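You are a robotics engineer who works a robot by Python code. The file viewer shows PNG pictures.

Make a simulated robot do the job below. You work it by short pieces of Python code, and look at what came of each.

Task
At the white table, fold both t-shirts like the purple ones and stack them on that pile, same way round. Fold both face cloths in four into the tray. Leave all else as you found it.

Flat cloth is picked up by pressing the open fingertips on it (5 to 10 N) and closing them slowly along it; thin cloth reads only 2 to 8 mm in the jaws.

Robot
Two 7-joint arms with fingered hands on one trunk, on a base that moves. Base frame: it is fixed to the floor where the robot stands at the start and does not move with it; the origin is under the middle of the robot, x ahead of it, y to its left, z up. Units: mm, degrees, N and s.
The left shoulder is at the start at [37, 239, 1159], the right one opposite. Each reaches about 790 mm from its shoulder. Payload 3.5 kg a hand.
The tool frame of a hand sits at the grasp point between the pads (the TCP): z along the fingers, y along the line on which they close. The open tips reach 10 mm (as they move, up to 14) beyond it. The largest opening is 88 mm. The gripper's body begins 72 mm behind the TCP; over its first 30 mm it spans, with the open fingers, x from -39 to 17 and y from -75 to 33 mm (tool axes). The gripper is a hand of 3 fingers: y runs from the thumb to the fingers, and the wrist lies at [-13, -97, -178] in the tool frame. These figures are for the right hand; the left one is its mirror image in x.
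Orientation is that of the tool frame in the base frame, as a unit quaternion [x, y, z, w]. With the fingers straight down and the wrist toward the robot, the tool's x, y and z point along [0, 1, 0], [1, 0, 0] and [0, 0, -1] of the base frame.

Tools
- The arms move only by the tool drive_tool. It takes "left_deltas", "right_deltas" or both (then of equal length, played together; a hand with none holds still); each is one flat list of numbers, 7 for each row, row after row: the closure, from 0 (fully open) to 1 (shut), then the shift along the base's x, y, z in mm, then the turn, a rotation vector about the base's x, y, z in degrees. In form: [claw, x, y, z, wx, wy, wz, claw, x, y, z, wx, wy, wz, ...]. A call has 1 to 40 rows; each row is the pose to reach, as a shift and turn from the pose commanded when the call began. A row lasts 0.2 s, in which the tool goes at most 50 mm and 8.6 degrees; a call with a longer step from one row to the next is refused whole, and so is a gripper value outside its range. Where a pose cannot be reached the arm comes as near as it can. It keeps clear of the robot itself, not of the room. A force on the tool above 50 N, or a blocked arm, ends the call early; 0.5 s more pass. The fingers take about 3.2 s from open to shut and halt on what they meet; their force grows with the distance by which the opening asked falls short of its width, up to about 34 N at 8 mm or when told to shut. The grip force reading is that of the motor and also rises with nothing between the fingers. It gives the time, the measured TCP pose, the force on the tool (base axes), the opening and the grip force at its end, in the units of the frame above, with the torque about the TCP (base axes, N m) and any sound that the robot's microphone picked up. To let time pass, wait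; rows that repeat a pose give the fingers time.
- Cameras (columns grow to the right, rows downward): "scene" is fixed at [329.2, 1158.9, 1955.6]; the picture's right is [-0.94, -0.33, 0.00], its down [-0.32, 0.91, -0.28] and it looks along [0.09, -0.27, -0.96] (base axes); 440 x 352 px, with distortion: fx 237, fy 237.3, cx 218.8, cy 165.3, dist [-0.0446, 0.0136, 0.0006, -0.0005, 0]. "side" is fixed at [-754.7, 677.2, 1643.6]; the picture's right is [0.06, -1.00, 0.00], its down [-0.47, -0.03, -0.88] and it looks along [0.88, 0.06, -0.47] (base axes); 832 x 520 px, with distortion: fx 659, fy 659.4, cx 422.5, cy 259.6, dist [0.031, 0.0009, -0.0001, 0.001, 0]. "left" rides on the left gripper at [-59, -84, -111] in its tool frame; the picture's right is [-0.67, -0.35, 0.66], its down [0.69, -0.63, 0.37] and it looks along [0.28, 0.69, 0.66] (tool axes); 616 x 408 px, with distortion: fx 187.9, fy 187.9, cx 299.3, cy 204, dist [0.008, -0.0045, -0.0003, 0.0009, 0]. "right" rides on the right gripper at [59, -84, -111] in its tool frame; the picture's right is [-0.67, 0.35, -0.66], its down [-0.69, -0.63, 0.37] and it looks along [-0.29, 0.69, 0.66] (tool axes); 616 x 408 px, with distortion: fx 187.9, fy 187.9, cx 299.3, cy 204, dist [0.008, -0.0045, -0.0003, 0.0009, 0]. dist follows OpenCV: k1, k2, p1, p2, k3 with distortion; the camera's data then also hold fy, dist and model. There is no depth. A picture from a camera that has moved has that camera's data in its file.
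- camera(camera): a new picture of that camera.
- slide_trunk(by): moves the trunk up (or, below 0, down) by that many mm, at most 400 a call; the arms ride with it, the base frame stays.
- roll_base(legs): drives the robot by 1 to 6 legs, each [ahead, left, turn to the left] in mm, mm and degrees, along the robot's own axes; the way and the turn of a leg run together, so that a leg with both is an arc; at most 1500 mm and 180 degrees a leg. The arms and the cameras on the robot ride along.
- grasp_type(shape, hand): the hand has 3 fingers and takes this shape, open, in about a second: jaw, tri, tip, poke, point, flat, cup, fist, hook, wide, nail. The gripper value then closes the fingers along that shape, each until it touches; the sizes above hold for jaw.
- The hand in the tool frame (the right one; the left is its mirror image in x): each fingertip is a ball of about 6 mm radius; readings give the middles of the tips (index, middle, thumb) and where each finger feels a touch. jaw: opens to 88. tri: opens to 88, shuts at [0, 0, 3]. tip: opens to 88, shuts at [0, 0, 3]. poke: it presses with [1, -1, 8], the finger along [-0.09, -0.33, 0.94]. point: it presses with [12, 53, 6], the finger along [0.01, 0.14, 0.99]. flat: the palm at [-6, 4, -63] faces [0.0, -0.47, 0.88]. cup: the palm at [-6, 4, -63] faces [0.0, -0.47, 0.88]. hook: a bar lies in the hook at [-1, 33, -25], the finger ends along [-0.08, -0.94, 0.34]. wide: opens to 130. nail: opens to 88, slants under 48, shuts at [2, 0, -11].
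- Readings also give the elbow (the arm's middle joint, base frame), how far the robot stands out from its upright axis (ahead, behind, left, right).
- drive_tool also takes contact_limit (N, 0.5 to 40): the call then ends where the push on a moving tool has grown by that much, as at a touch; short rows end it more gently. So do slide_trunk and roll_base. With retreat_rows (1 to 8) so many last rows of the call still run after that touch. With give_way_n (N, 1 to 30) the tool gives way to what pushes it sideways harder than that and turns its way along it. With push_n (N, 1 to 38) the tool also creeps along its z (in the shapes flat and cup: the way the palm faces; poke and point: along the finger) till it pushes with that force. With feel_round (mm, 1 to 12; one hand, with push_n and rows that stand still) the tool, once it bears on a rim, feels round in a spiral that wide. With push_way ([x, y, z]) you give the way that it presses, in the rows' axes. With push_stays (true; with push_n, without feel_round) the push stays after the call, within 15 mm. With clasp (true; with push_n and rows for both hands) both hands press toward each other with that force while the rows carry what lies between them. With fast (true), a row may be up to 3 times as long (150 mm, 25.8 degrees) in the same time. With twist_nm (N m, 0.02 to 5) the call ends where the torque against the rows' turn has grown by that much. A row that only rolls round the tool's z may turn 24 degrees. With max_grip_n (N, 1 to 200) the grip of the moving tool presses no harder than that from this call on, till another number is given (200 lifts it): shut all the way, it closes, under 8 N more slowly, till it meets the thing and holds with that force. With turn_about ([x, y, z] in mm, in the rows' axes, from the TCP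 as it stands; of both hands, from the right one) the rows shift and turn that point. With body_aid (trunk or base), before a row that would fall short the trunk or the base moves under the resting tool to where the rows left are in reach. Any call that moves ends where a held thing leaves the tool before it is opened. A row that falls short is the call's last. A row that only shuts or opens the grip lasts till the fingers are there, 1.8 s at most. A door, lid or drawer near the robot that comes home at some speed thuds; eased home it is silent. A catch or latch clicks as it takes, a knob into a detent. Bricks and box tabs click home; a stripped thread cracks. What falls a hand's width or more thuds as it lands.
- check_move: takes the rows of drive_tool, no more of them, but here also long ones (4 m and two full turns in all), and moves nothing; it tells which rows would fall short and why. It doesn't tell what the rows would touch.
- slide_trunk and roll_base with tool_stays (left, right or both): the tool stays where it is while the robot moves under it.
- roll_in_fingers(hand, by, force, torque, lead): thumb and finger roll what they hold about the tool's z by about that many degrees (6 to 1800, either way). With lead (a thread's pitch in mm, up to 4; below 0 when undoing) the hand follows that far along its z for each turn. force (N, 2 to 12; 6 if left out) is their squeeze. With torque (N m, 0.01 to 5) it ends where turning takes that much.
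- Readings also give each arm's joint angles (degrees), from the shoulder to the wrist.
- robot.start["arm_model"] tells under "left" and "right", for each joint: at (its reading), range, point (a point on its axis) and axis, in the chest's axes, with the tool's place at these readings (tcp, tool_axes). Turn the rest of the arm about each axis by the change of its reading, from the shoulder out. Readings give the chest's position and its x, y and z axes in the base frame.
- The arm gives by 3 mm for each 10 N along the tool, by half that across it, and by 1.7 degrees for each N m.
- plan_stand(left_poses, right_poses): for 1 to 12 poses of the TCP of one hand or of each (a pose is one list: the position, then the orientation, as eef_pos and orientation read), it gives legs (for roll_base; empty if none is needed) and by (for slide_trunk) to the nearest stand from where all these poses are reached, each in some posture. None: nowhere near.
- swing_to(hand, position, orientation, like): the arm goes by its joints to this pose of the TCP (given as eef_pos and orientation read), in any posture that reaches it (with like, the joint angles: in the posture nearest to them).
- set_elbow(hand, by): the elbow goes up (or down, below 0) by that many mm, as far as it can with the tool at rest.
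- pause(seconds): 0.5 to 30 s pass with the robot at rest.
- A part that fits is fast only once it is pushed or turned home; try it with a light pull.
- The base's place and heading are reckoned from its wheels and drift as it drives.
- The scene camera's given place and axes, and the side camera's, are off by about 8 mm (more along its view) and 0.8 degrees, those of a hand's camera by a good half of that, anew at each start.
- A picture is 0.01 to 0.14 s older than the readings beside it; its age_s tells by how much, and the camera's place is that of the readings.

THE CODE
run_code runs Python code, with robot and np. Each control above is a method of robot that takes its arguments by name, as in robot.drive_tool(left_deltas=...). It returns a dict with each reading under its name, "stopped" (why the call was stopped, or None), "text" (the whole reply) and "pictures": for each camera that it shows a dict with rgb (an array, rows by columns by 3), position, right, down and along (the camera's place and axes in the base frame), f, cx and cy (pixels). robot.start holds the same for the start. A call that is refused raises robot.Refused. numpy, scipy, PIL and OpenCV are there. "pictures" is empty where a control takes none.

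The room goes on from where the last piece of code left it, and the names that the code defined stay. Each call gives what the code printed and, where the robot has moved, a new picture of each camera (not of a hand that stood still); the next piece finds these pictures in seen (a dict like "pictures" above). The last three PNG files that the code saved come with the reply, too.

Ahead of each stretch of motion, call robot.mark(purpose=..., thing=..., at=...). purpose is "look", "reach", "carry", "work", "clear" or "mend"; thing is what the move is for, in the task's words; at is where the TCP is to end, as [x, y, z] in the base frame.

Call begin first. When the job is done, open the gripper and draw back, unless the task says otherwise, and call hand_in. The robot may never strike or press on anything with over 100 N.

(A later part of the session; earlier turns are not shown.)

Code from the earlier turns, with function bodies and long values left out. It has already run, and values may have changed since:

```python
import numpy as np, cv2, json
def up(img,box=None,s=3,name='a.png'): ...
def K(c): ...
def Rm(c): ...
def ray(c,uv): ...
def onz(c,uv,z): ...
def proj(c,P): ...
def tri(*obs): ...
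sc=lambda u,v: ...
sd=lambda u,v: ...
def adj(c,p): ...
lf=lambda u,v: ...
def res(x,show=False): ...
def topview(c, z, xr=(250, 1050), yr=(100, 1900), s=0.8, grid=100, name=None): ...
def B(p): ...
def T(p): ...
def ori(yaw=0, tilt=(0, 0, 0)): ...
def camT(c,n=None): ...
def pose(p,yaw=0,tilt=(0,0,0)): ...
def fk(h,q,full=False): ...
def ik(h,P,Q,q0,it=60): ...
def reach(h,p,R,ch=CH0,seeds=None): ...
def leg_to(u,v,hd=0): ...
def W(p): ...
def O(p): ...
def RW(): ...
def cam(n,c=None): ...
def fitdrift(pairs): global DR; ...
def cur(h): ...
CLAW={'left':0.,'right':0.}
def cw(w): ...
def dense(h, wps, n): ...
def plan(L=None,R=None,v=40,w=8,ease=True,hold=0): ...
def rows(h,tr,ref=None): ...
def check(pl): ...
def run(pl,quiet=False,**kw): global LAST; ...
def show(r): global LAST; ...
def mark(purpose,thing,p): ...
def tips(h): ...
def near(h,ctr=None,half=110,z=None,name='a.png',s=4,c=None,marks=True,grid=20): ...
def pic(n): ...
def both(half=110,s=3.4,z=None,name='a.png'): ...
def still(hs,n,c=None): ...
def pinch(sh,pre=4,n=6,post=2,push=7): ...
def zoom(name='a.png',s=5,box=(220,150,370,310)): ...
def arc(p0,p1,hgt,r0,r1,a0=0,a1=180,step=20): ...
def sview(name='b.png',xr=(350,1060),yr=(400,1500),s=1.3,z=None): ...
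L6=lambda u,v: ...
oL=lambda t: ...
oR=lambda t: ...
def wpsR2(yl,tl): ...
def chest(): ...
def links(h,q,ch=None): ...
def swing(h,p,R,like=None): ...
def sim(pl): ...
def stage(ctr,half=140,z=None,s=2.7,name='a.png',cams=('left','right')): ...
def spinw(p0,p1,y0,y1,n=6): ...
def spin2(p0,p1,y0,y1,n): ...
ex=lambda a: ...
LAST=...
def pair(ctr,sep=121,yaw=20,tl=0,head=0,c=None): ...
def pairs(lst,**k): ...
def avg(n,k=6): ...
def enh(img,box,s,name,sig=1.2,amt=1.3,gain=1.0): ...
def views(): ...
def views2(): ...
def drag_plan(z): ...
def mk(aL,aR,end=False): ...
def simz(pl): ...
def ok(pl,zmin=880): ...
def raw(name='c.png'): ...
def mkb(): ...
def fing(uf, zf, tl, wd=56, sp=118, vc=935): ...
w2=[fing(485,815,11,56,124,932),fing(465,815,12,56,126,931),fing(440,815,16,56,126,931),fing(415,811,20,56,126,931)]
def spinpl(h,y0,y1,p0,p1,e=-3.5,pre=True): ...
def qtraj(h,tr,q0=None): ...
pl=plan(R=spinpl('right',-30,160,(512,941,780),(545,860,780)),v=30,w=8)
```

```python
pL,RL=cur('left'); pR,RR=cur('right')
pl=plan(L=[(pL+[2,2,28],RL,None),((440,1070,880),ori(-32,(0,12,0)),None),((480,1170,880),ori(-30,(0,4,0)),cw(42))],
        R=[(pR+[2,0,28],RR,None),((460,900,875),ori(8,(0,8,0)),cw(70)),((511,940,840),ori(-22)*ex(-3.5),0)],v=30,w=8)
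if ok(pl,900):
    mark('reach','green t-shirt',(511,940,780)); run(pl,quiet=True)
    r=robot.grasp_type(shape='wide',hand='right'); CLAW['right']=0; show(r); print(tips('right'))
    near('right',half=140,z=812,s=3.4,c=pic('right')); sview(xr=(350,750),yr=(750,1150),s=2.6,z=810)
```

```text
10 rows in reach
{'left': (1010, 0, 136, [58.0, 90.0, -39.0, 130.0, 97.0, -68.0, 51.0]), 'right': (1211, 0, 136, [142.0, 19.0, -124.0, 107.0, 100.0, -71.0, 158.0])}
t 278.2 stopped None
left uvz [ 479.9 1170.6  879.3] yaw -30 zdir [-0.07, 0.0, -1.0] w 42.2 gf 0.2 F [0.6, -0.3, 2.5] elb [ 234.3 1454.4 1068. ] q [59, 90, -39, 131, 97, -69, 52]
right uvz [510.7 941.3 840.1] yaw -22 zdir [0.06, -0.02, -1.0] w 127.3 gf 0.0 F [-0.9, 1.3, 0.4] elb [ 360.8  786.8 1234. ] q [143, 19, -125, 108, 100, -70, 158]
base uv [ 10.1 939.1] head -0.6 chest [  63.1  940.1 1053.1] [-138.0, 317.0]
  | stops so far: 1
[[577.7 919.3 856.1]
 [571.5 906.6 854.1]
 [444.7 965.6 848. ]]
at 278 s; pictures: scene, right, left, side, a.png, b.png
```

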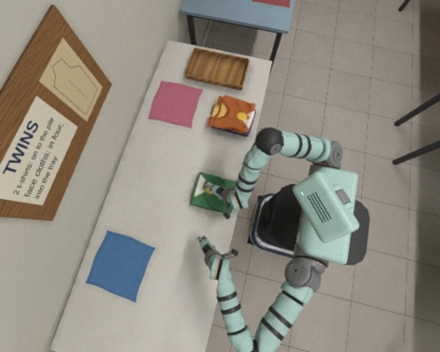

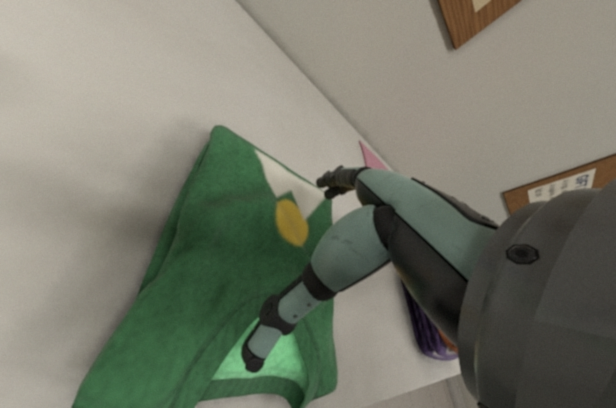

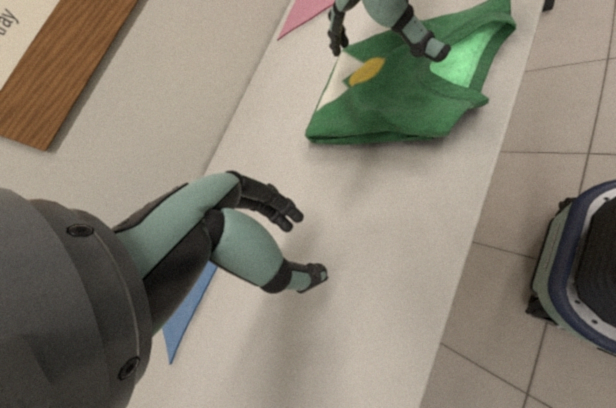

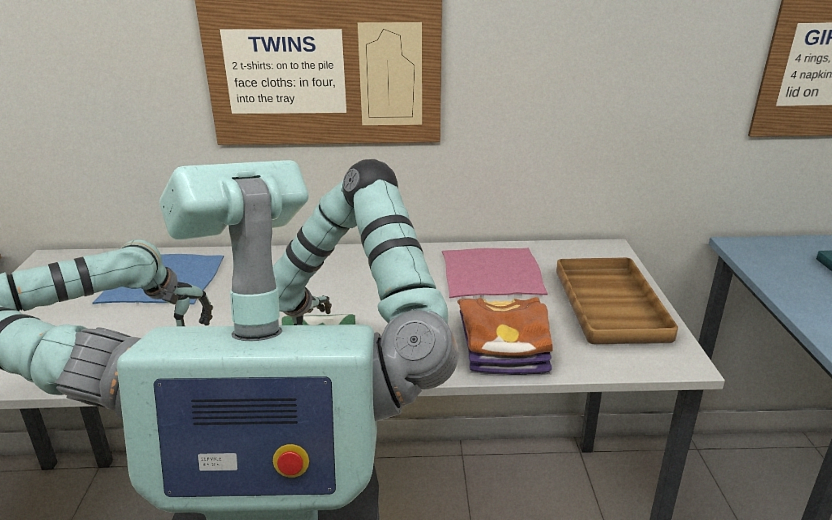

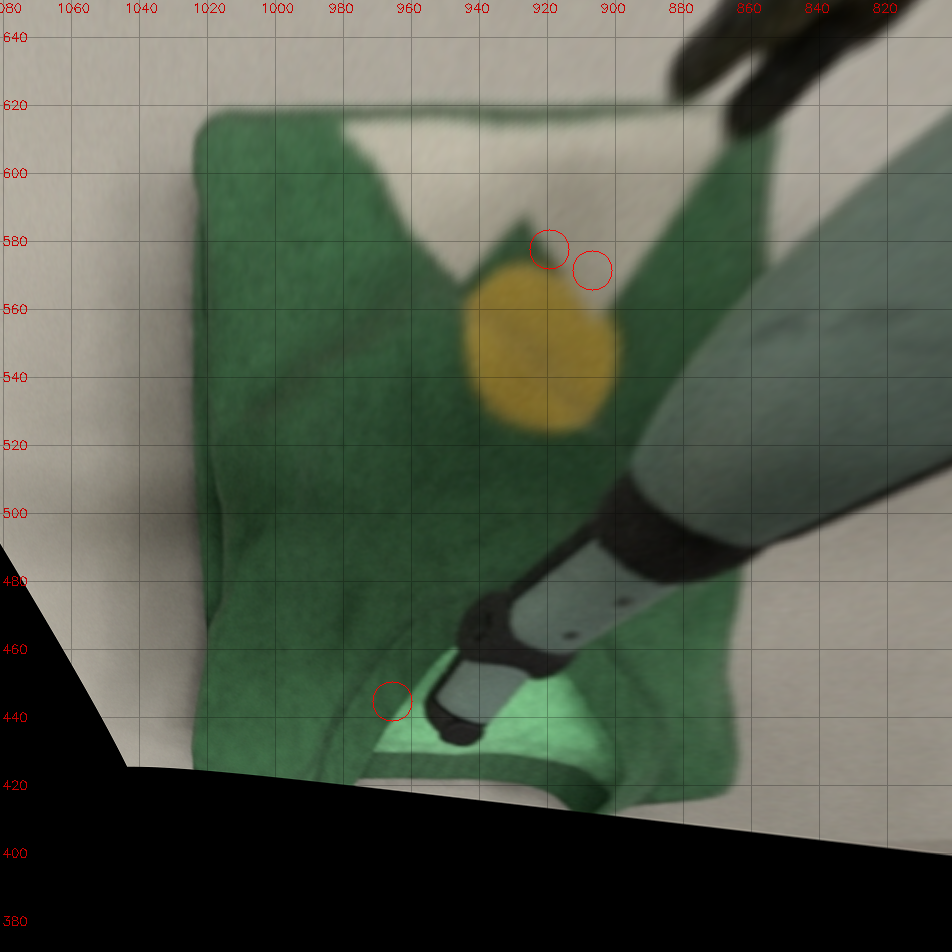

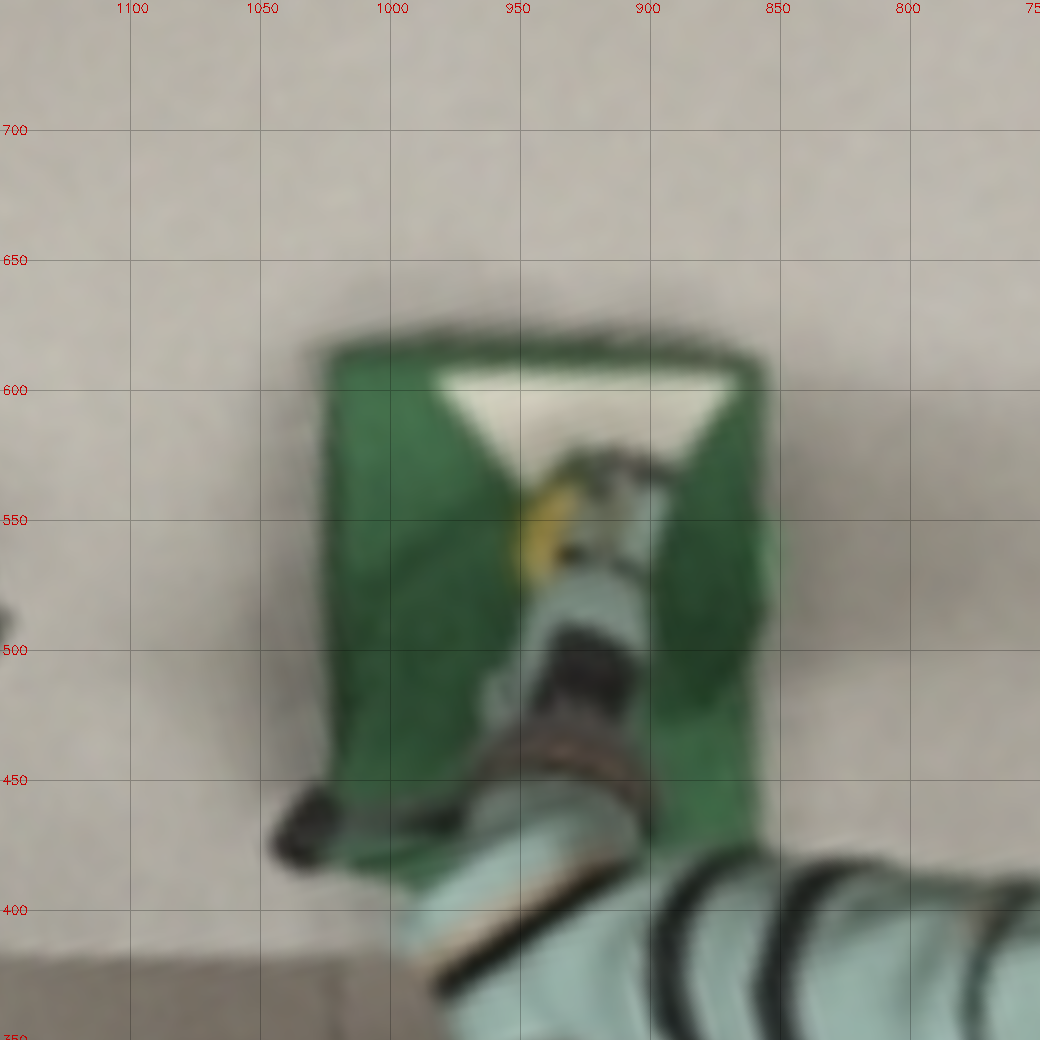

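```python
pl=plan(R=[((520,941,810),ori(-22)*ex(-3.5),0),((521,941,780),ori(-22)*ex(-3.5),0)],v=12,w=6,hold=3)
mark('reach','green t-shirt',(521,941,780)); r=run(pl); print(tips('right'))
raw()
```

```text
t 280.7 stopped None
left uvz [ 479.5 1170.6  879.3] yaw -30 zdir [-0.07, 0.0, -1.0] w 42.2 gf 0.0 F [0.0, 0.4, 2.0] elb [ 234.3 1454.4 1068. ] q [59, 90, -39, 131, 97, -69, 52]
right uvz [521.2 940.4 783.2] yaw -22 zdir [0.04, -0.01, -1.0] w 129.9 gf 0.1 F [0.9, 0.1, 6.6] elb [ 382.   796.5 1189. ] q [135, 15, -128, 103, 93, -68, 161]
base uv [ 10.1 939.1] head -0.6 chest [  62.2  939.9 1053.2] [-138.0, 317.0]
  | right joints allow a turn about the tool's z of: [0.0, -220.0] | stops so far: 1
[[586.9 919.2 798.1]
 [583.2 905.4 797.3]
 [455.  967.1 793.9]]
at 281 s; pictures: scene, right, side, c.png
```

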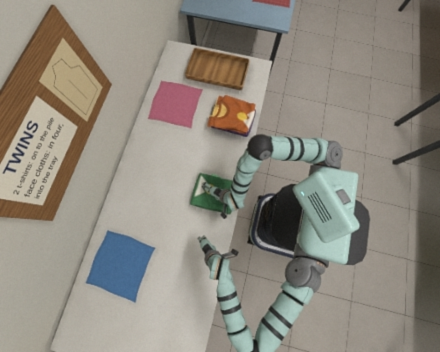

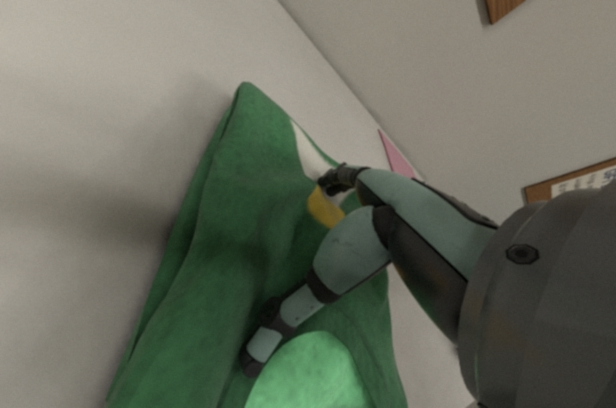

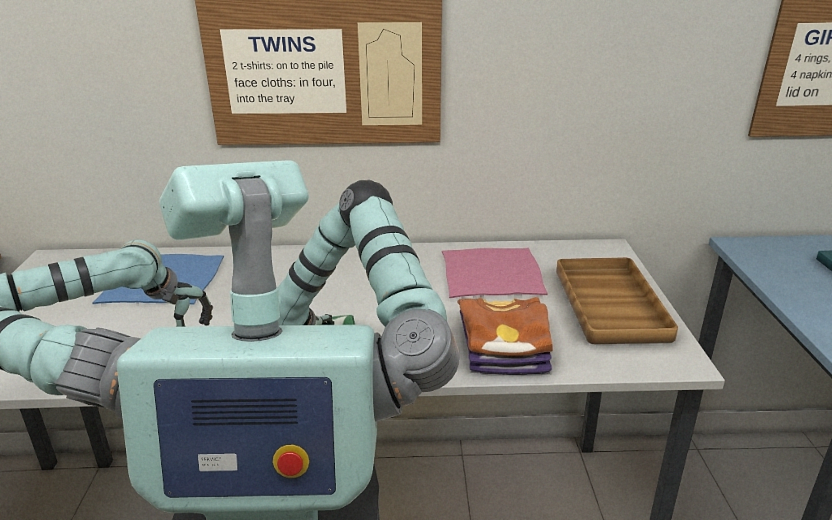

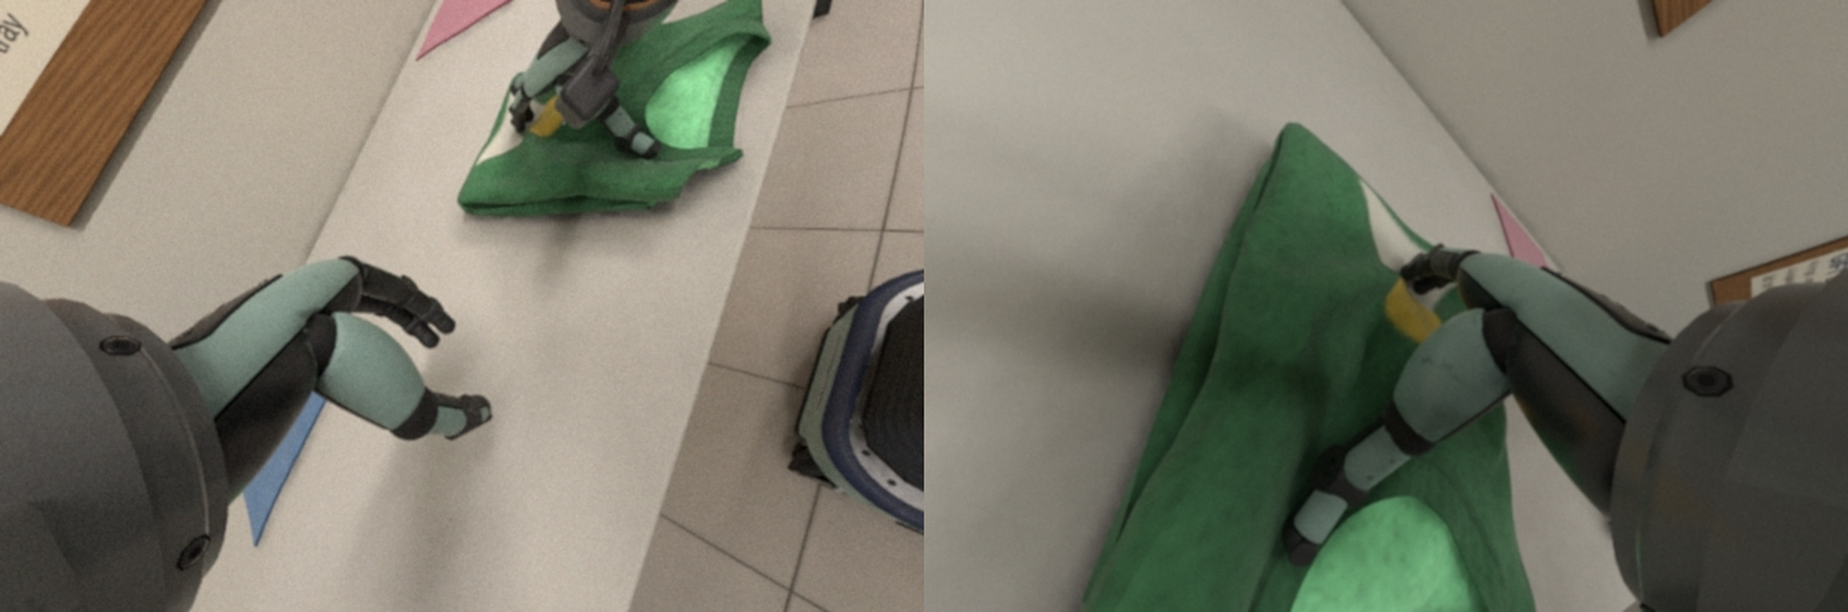

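```python
p0,R_=cur('right'); p1=np.array([545,865,p0[2]]); n=9
wp=[(p0+(p1-p0)*i/n,ori(-22+180*i/n)*ex(-1.7),0) for i in range(1,n+1)]
pl=plan(R=wp,v=20,w=7)
if ok(pl,900):
    mark('work','green t-shirt',p1); run(pl)
    sview(xr=(350,750),yr=(650,1100),s=2.6,z=810); raw()
```

```text
27 rows in reach
{'right': (1096, 0, 112, [115.0, 24.0, -130.0, 53.0, -41.0, 100.0, 12.0])}
t 286.6 stopped None
left uvz [ 479.2 1170.5  879.7] yaw -30 zdir [-0.07, 0.0, -1.0] w 42.2 gf 0.1 F [0.3, 1.1, 2.7] elb [ 233.2 1454.5 1068. ] q [59, 90, -39, 131, 97, -69, 52]
right uvz [546.2 865.6 783.2] yaw 158 zdir [-0.03, 0.02, -1.0] w 129.9 gf 0.1 F [0.6, 0.7, 5.7] elb [ 421.4  709.5 1092. ] q [113, 26, -125, 54, -46, 100, 15]
base uv [ 10.1 939.1] head -0.6 chest [  62.3  939.6 1053.3] [-138.0, 317.0]
  | right joints allow a turn about the tool's z of: [190.0, -360.0] | stops so far: 1
at 287 s; pictures: scene, right, side, b.png, c.png
```

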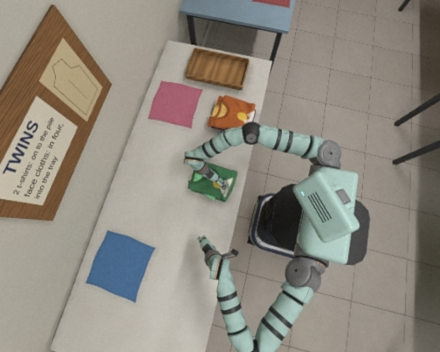

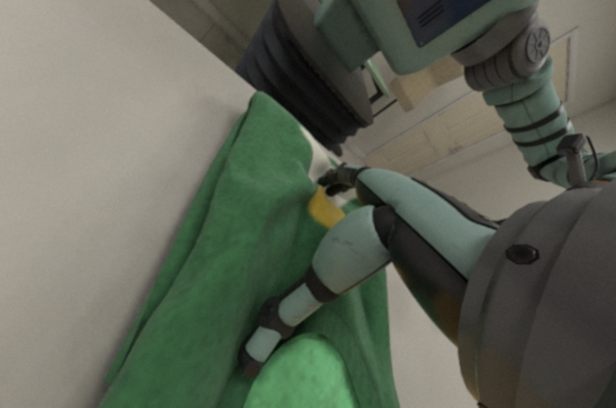

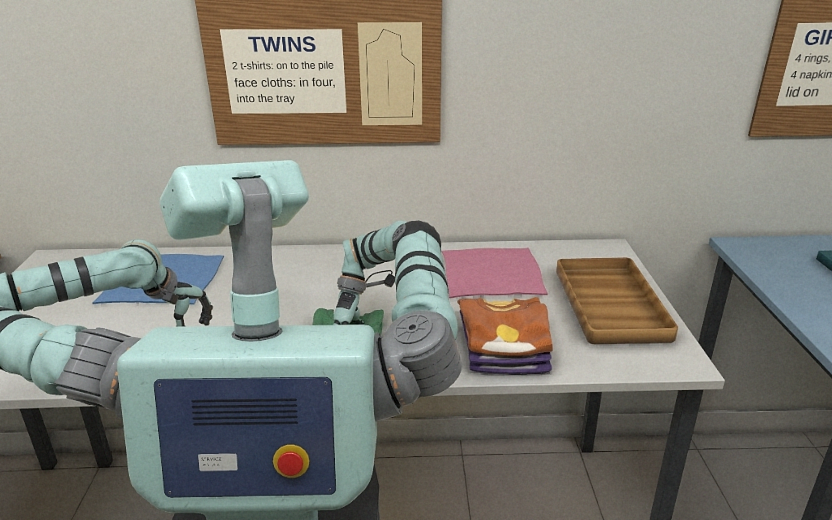

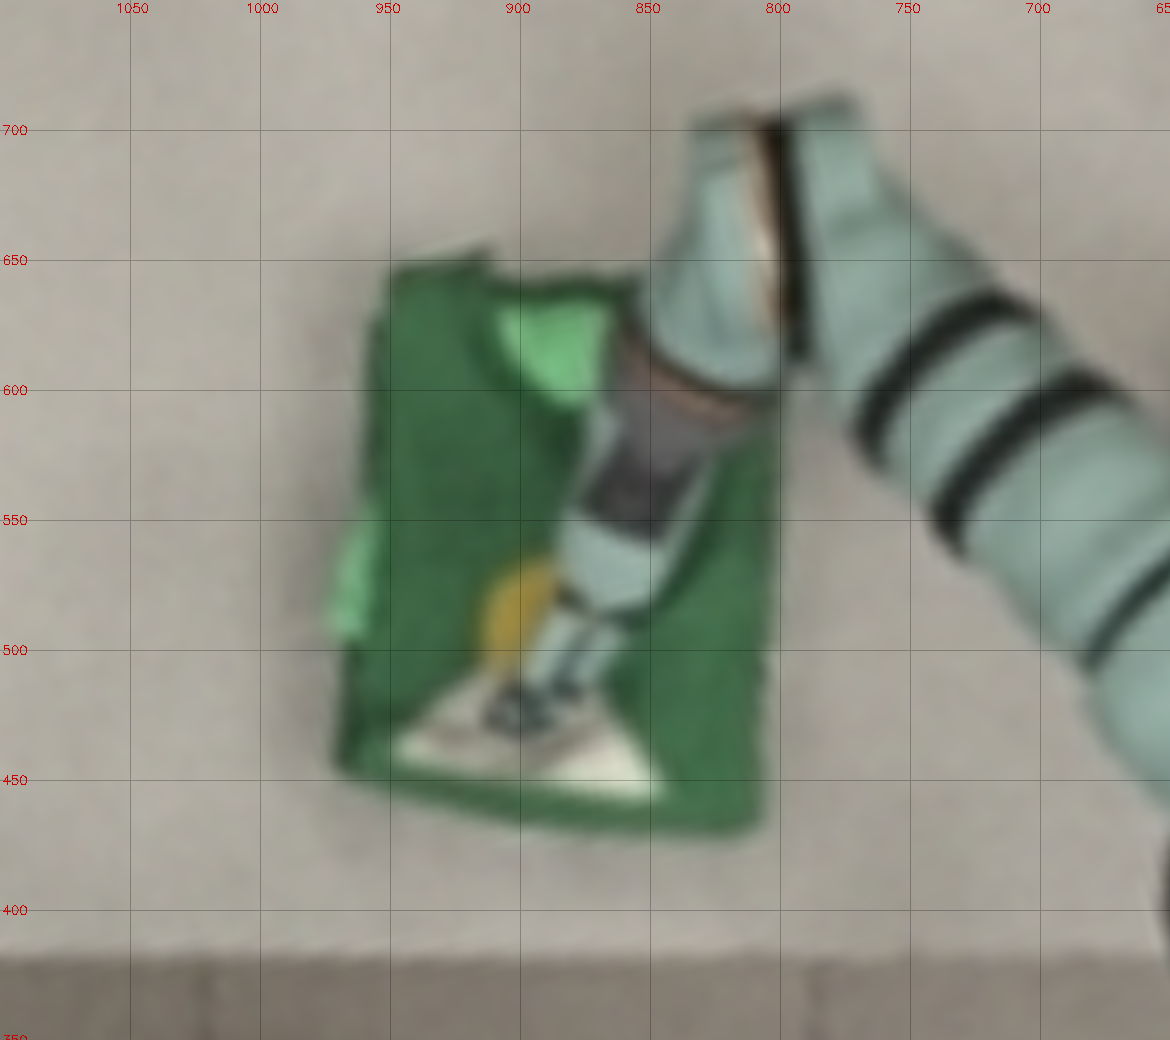

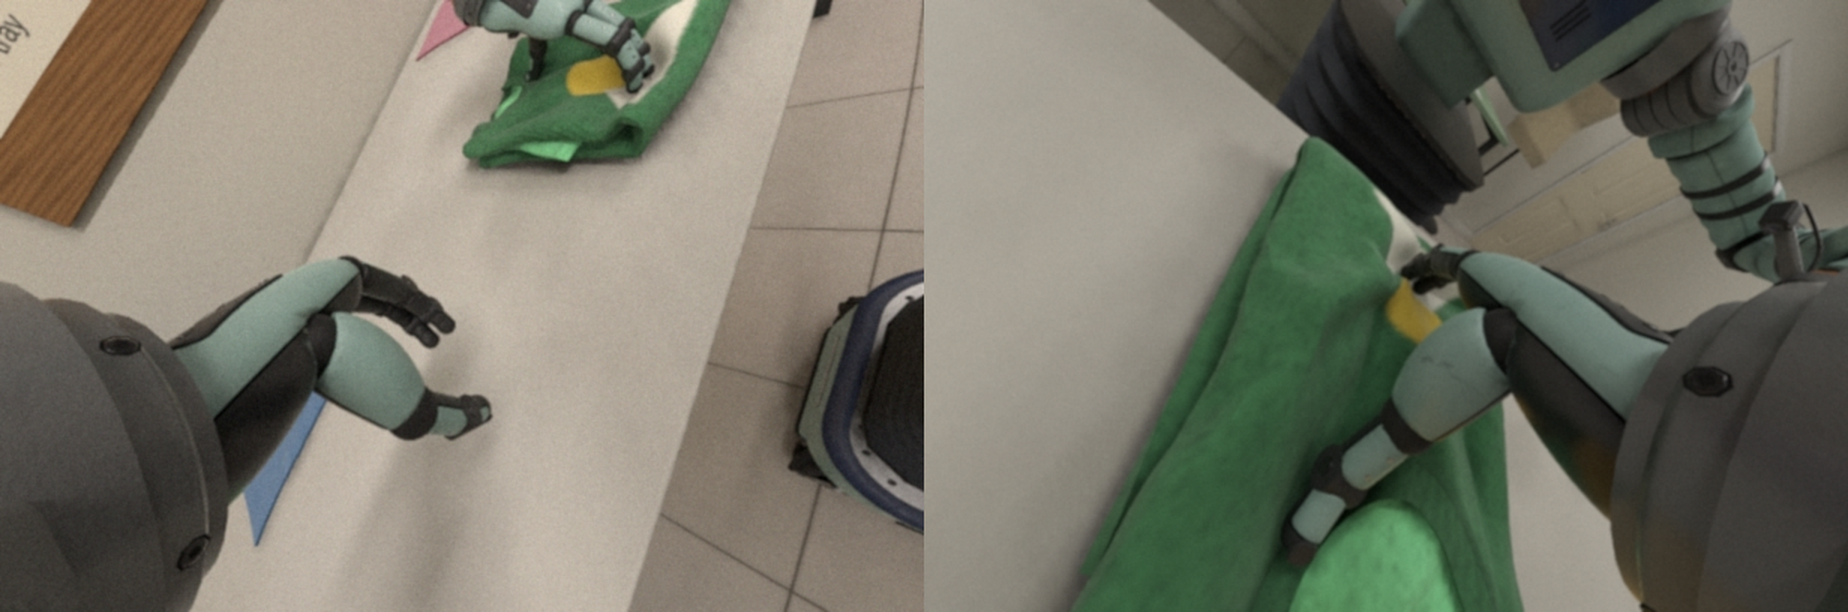

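```python
p0,R_=cur('right')
pl=plan(R=[(p0,ori(163)*ex(-1.7),0)],v=20,w=3)
mark('work','green t-shirt',p0); run(pl,quiet=True)
pl=plan(R=[(p0+[0,0,30],ori(163)*ex(-1.7),0),(p0+[-5,-3,75],ori(155),0)],v=20,w=7)
mark('clear','green t-shirt',p0+[-5,-3,75]); run(pl,quiet=True)
r=robot.grasp_type(shape='jaw',hand='right'); CLAW['right']=0; LAST=r
pl=plan(L=[((478,1150,880),ori(-28),cw(42)),((470,1080,878),ori(-24),cw(42)),((460,1000,872),ori(-20),cw(42)),((455,948,855),ori(-17)*ex(-5),cw(42))],
        R=[((525,850,875),ori(120),cw(75)),((500,835,880),ori(80),cw(60)),((470,828,875),ori(42),cw(48)),((452,827,855),ori(17)*ex(-5),cw(42))],v=35,w=8)
if ok(pl,900):
    mark('reach','green t-shirt',(452,827,855)); run(pl)
    sview(xr=(350,750),yr=(400,1050),s=2.2,z=810); stage((520,885),half=140,z=808,s=3.1); raw()
    both(half=80,s=5,z=803,name='c.png')
```

```text
19 rows right hand would fall short: row 14, 15, 16, 17, 18, 19 (row 14: joint 3 at its end (1 is at the shoulder); short by 6.0 mm and 7.0 degrees; another posture of the arm reaches the last pose; with body_aid the robot looks for a place from which the rows are in reach)
left fingertips at the last pose, as now bent (base frame): [[377.0, 983.0, 854.0], [381.0, 997.0, 855.0], [325.0, 998.0, 851.0]]
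right fingertips at the last pose, as now bent (base frame): [[407.0, 898.0, 858.0], [414.0, 886.0, 857.0], [315.0, 854.0, 850.0]]
at 290 s; pictures: scene, right, side
```

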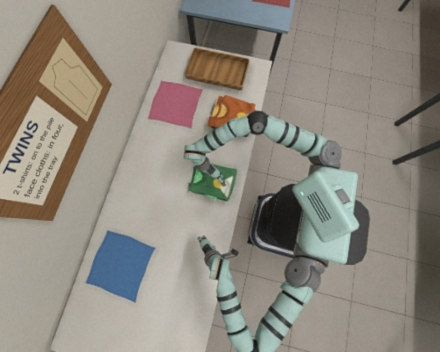

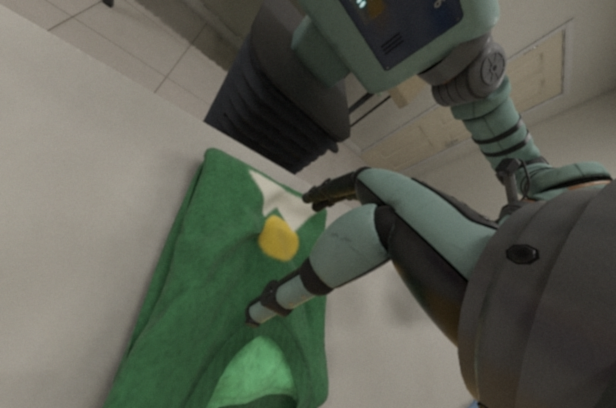

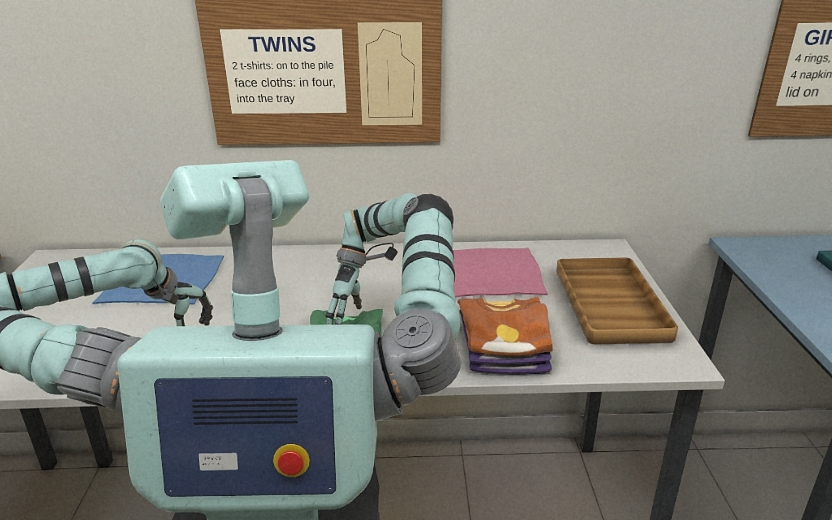

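```python
show(LAST)
print(qtraj('right',pl['right']).round().astype(int)[::2])
ch=chest(); qe,e=reach('right',np.array([452,827,870.]),ori(17)*ex(-5),ch,[np.array([76,55,-62,135,85,-95,100.])]); print(qe,e)
q0=np.array(LAST['right_joint angles'])
for t in np.linspace(0,1,11):
    out=links('right',q0+(qe-q0)*t,ch); print(round(t,1),np.round(out[0][3]),np.round(out[0][-1]) , np.round(out[1]) if np.ndim(out[1])==1 else '')
```

```text
t 290.4 stopped None
left uvz [ 479.9 1170.5  879.3] yaw -30 zdir [-0.07, 0.0, -1.0] w 42.2 gf 0.1 F [0.7, -0.8, 1.2] elb [ 233.3 1454.5 1069. ] q [59, 90, -39, 131, 97, -69, 52]
right uvz [539.9 861.8 855.5] yaw 156 zdir [-0.01, 0.01, -1.0] w 86.5 gf 0.1 F [0.7, 2.2, -1.9] elb [ 410.   688.6 1150. ] q [122, 33, -124, 64, -46, 101, 21]
base uv [ 10.1 939.1] head -0.6 chest [  63.6  939.5 1053.1] [-138.0, 317.0]
  | stops so far: 1
[[ 122   34 -123   65  -44   98   25    0 1151]
 [ 125   42 -123   75  -36   84   43    0 1171]
 [ 128   48 -125   86  -29   68   59    0 1189]
 [ 131   54 -128   96  -24   52   75    0 1206]
 [ 137   57 -134  106  -18   36   91    0 1226]
 [ 143   58 -141  115  -12   19  106    0 1248]
 [ 148   58 -145  123  -53    4  168    0 1265]
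 [ 147   58 -145  122  -44    6  170   36 1262]
 [ 143   60 -145  123  -32   -3  170   73 1244]
 [ 140   56 -133  142   48  -60  139    0 1238]]
[  63.1   54.4  -42.6  142.    80.3 -116.6  105.2] 0.48969870221260514
0.0 [ 413.  687. 1149.] [603. 844. 991.] [538. 860. 858.]
0.1 [ 417.  670. 1124.] [580. 871. 956.] [523. 927. 830.]
0.2 [ 419.  653. 1099.] [556. 896. 939.] [514. 989. 830.]
0.3 [ 417.  636. 1075.] [536. 914. 936.] [ 515. 1032.  847.]
0.4 [ 413.  618. 1052.] [518. 922. 941.] [ 524. 1051.  868.]
0.5 [ 406.  600. 1030.] [502. 918. 950.] [ 534. 1047.  882.]
0.6 [ 395.  581. 1010.] [485. 905. 960.] [ 537. 1023.  886.]
0.7 [383. 563. 991.] [465. 884. 969.] [528. 986. 881.]
0.8 [368. 545. 974.] [441. 857. 978.] [508. 939. 874.]
0.9 [350. 527. 960.] [414. 826. 988.] [480. 885. 869.]
1.0 [331. 510. 948.] [384. 793. 998.] [452. 827. 870.]
at 290 s; pictures: none, as the robot has not moved
```

```python
mark('reach','green t-shirt',(452,827,855))
r=robot.set_elbow(hand='right',by=-90); show(r)
pl=plan(L=[((478,1150,880),ori(-28),cw(42)),((470,1080,878),ori(-24),cw(42)),((460,1000,872),ori(-20),cw(42)),((455,948,855),ori(-17)*ex(-5),cw(42))],
        R=[((525,850,875),ori(120),cw(75)),((500,835,880),ori(80),cw(60)),((470,828,875),ori(42),cw(48)),((452,827,855),ori(17)*ex(-5),cw(42))],v=35,w=8)
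if ok(pl,900):
    run(pl)
    sview(xr=(350,750),yr=(400,1050),s=2.2,z=810); stage((520,885),half=140,z=808,s=3.1)
    both(half=80,s=5,z=803,name='c.png')
```

```text
t 291.8 stopped None
left uvz [ 479.9 1170.4  879.7] yaw -30 zdir [-0.07, 0.0, -1.0] w 42.2 gf 0.1 F [0.3, 1.9, 3.6] elb [ 233.3 1454.5 1069. ] q [59, 90, -39, 131, 97, -69, 52]
right uvz [539.8 861.5 855.5] yaw 156 zdir [-0.01, 0.01, -1.0] w 81.9 gf 0.2 F [1.9, 2.7, 1.6] elb [ 415.9  642.7 1064. ] q [100, 38, -80, 64, -90, 118, 31]
base uv [ 10.1 939.1] head -0.6 chest [  63.3  939.4 1053.8] [-138.0, 317.0]
  | stops so far: 1
19 rows right hand would fall short: row 17, 18, 19 (row 17: joint 5, 7 at its end (1 is at the shoulder); short by 10.0 mm and 10.0 degrees; another posture of the arm reaches the last pose; with body_aid the robot looks for a place from which the rows are in reach)
left fingertips at the last pose, as now bent (base frame): [[377.0, 983.0, 854.0], [381.0, 997.0, 854.0], [325.0, 998.0, 850.0]]
right fingertips at the last pose, as now bent (base frame): [[406.0, 898.0, 858.0], [413.0, 885.0, 857.0], [316.0, 853.0, 850.0]]
at 292 s; pictures: scene, right, side
```

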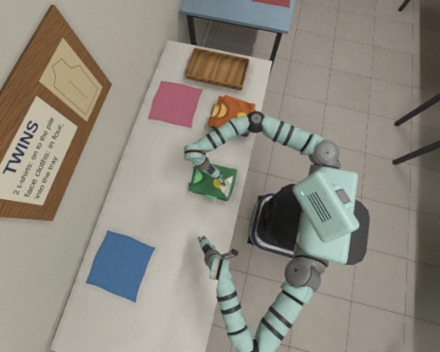

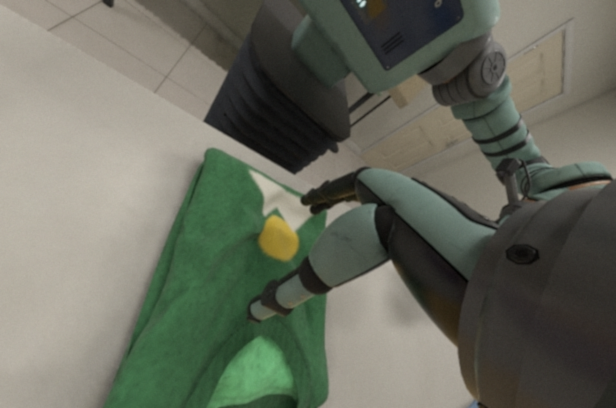

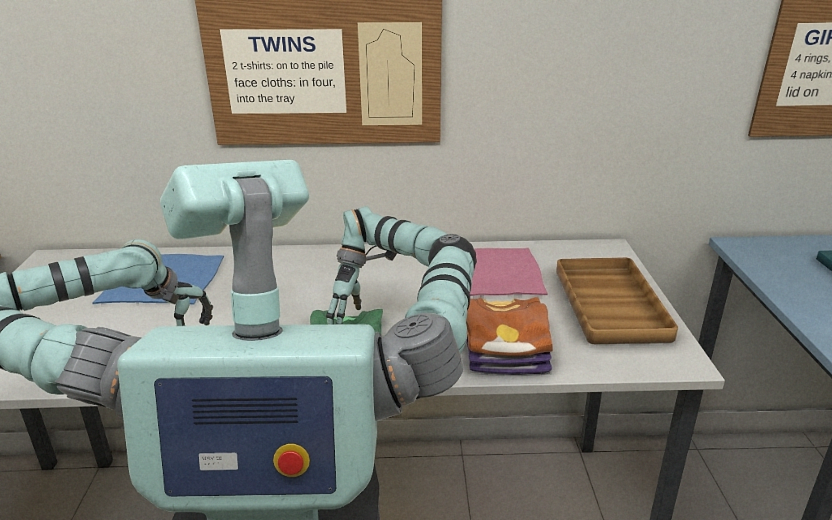

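```python
ch=chest(); q00=np.array(LAST['right_joint angles'])
def jpath(q0,qe):
    P=[];E=[];Z=[]
    for t in np.linspace(0,1,21):
        pts,tcp,R=links('right',q0+(qe-q0)*t,ch); P.append(tcp); E.append(pts[3]); Z.append(R[:,2])
    P=np.array(P);E=np.array(E);Z=np.array(Z)
    return 'zmin %.0f vmax %.0f umin %.0f umax %.0f zmax %.0f elbow min %.0f tilt max %.0f'%(P[:,2].min(),P[:,1].max(),P[:,0].min(),P[:,0].max(),P[:,2].max(),E[:,2].min(),np.degrees(np.arccos(-Z[:,2].max())))
for mid in [None,((535,850,900),130),((530,840,900),100),((520,830,900),80)]:
    q0=q00
    if mid:
        tr=plan(R=[(mid[0],ori(mid[1]),0)],v=30,w=8)['right']; q0=qtraj('right',tr)[-1][:7]
    for tgt,like in [(((460,827,885),20),[76,55,-62,135,85,-95,100]),(((460,827,885),20),[95,60,-85,138,75,-80,110]),(((520,830,890),45),[90,55,-75,125,80,-70,70])]:
        qe,e=reach('right',np.array(tgt[0],float),ori(tgt[1]),ch,[np.array(like,float)])
        print(mid,q0.round(),tgt,qe.round(),round(e),jpath(q0,qe))
```

```text
None [100.  38. -80.  64. -90. 118.  31.] ((460, 827, 885), 20) [ 81.  65. -57. 138.  86. -99. 101.] 0 zmin 858 vmax 1020 umin 460 umax 579 zmax 1014 elbow min 1038 tilt max 56
None [100.  38. -80.  64. -90. 118.  31.] ((460, 827, 885), 20) [102.  70. -82. 138.  80. -81. 103.] 0 zmin 858 vmax 1011 umin 460 umax 553 zmax 997 elbow min 1063 tilt max 47
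None [100.  38. -80.  64. -90. 118.  31.] ((520, 830, 890), 45) [ 92.  70. -70. 120.  92. -63.  49.] 0 zmin 858 vmax 991 umin 520 umax 627 zmax 1020 elbow min 1063 tilt max 60
((535, 850, 900), 130) [ 96.  48. -68.  78. -86. 104.  67.] ((460, 827, 885), 20) [ 81.  65. -57. 138.  86. -99. 101.] 0 zmin 885 vmax 995 umin 460 umax 569 zmax 1052 elbow min 1038 tilt max 57
((535, 850, 900), 130) [ 96.  48. -68.  78. -86. 104.  67.] ((460, 827, 885), 20) [102.  70. -82. 138.  80. -81. 103.] 0 zmin 885 vmax 995 umin 460 umax 543 zmax 1032 elbow min 1064 tilt max 49
((535, 850, 900), 130) [ 96.  48. -68.  78. -86. 104.  67.] ((520, 830, 890), 45) [ 92.  70. -70. 120.  92. -63.  49.] 0 zmin 890 vmax 971 umin 520 umax 615 zmax 1051 elbow min 1064 tilt max 58
((530, 840, 900), 100) [ 88.  58. -60.  95. -89.  84. 107.] ((460, 827, 885), 20) [ 81.  65. -57. 138.  86. -99. 101.] 0 zmin 885 vmax 972 umin 460 umax 558 zmax 1065 elbow min 1038 tilt max 60
((530, 840, 900), 100) [ 88.  58. -60.  95. -89.  84. 107.] ((460, 827, 885), 20) [102.  70. -82. 138.  80. -81. 103.] 0 zmin 885 vmax 977 umin 460 umax 532 zmax 1042 elbow min 1048 tilt max 51
((530, 840, 900), 100) [ 88.  58. -60.  95. -89.  84. 107.] ((520, 830, 890), 45) [ 92.  70. -70. 120.  92. -63.  49.] 0 zmin 890 vmax 951 umin 516 umax 602 zmax 1052 elbow min 1048 tilt max 55
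((520, 830, 900), 80) [ 84.  65. -57. 107. -97.  72. 137.] ((460, 827, 885), 20) [ 81.  65. -57. 138.  86. -99. 101.] 0 zmin 885 vmax 960 umin 460 umax 547 zmax 1070 elbow min 1038 tilt max 62
((520, 830, 900), 80) [ 84.  65. -57. 107. -97.  72. 137.] ((460, 827, 885), 20) [102.  70. -82. 138.  80. -81. 103.] 0 zmin 885 vmax 967 umin 460 umax 521 zmax 1044 elbow min 1048 tilt max 53
((520, 830, 900), 80) [ 84.  65. -57. 107. -97.  72. 137.] ((520, 830, 890), 45) [ 92.  70. -70. 120.  92. -63.  49.] 0 zmin 890 vmax 941 umin 495 umax 592 zmax 1049 elbow min 1048 tilt max 54
at 292 s; pictures: none, as the robot has not moved
```

```python
mark('reach','green t-shirt',(452,827,855))
r=swing('right',(460,827,880),ori(20),like=[81,65,-57,138,86,-99,101])
pl=plan(L=[((470,1080,878),ori(-24),cw(42)),((460,1000,872),ori(-20),cw(42)),((455,948,855),ori(-17)*ex(-5),cw(42))],
        R=[((458,827,874),ori(19),cw(62)),((455,827,865),ori(18)*ex(-3),cw(48)),((452,827,855),ori(17)*ex(-5),cw(42))],v=32,w=8)
if not r['stopped'] and ok(pl,900):
    run(pl)
    sview(xr=(350,750),yr=(400,1050),s=2.2,z=810); stage((520,885),half=140,z=808,s=3.1)
    both(half=80,s=5,z=803,name='c.png')
```

```text
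t 297.3 stopped None
left uvz [ 480.  1170.   879.7] yaw -30 zdir [-0.07, 0.0, -1.0] w 42.2 gf 0.0 F [0.5, -0.3, 1.0] elb [ 233.3 1454.5 1069. ] q [59, 90, -39, 130, 97, -69, 52]
right uvz [459.5 826.8 880.1] yaw 20 zdir [0.0, 0.0, -1.0] w 81.9 gf 0.1 F [-0.2, 1.1, -0.3] elb [ 338.8  495.4 1036. ] q [80, 65, -57, 138, 85, -98, 101]
base uv [ 10.1 939.1] head -0.6 chest [  62.5  938.8 1054.1] [-138.0, 317.0]
  | stops so far: 1
9 rows in reach
{'left': (996, 0, 137, [84.0, 43.0, -67.0, 132.0, 77.0, -115.0, 123.0]), 'right': (1007, 0, 142, [74.0, 63.0, -60.0, 142.0, 72.0, -101.0, 108.0])}
t 300.5 stopped None
left uvz [454.7 947.5 854.7] yaw -17 zdir [0.08, -0.03, -1.0] w 42.5 gf 0.1 F [1.6, 1.2, 2.2] elb [ 402.  1274.3  997. ] q [84, 42, -67, 133, 77, -116, 124]
right uvz [453.  827.4 854.8] yaw 17 zdir [0.08, 0.02, -1.0] w 41.8 gf 0.0 F [0.8, 1.5, 0.4] elb [ 335.9  496.8 1011. ] q [75, 63, -60, 142, 73, -101, 109]
base uv [ 10.1 939.1] head -0.6 chest [  63.1  937.9 1053.5] [-138.0, 317.0]
  | left joints allow a turn about the tool's z of: [170.0, -30.0] | right joints allow a turn about the tool's z of: [30.0, -320.0] | stops so far: 1
at 301 s; pictures: scene, right, left, side, b.png, a.png, c.png
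```

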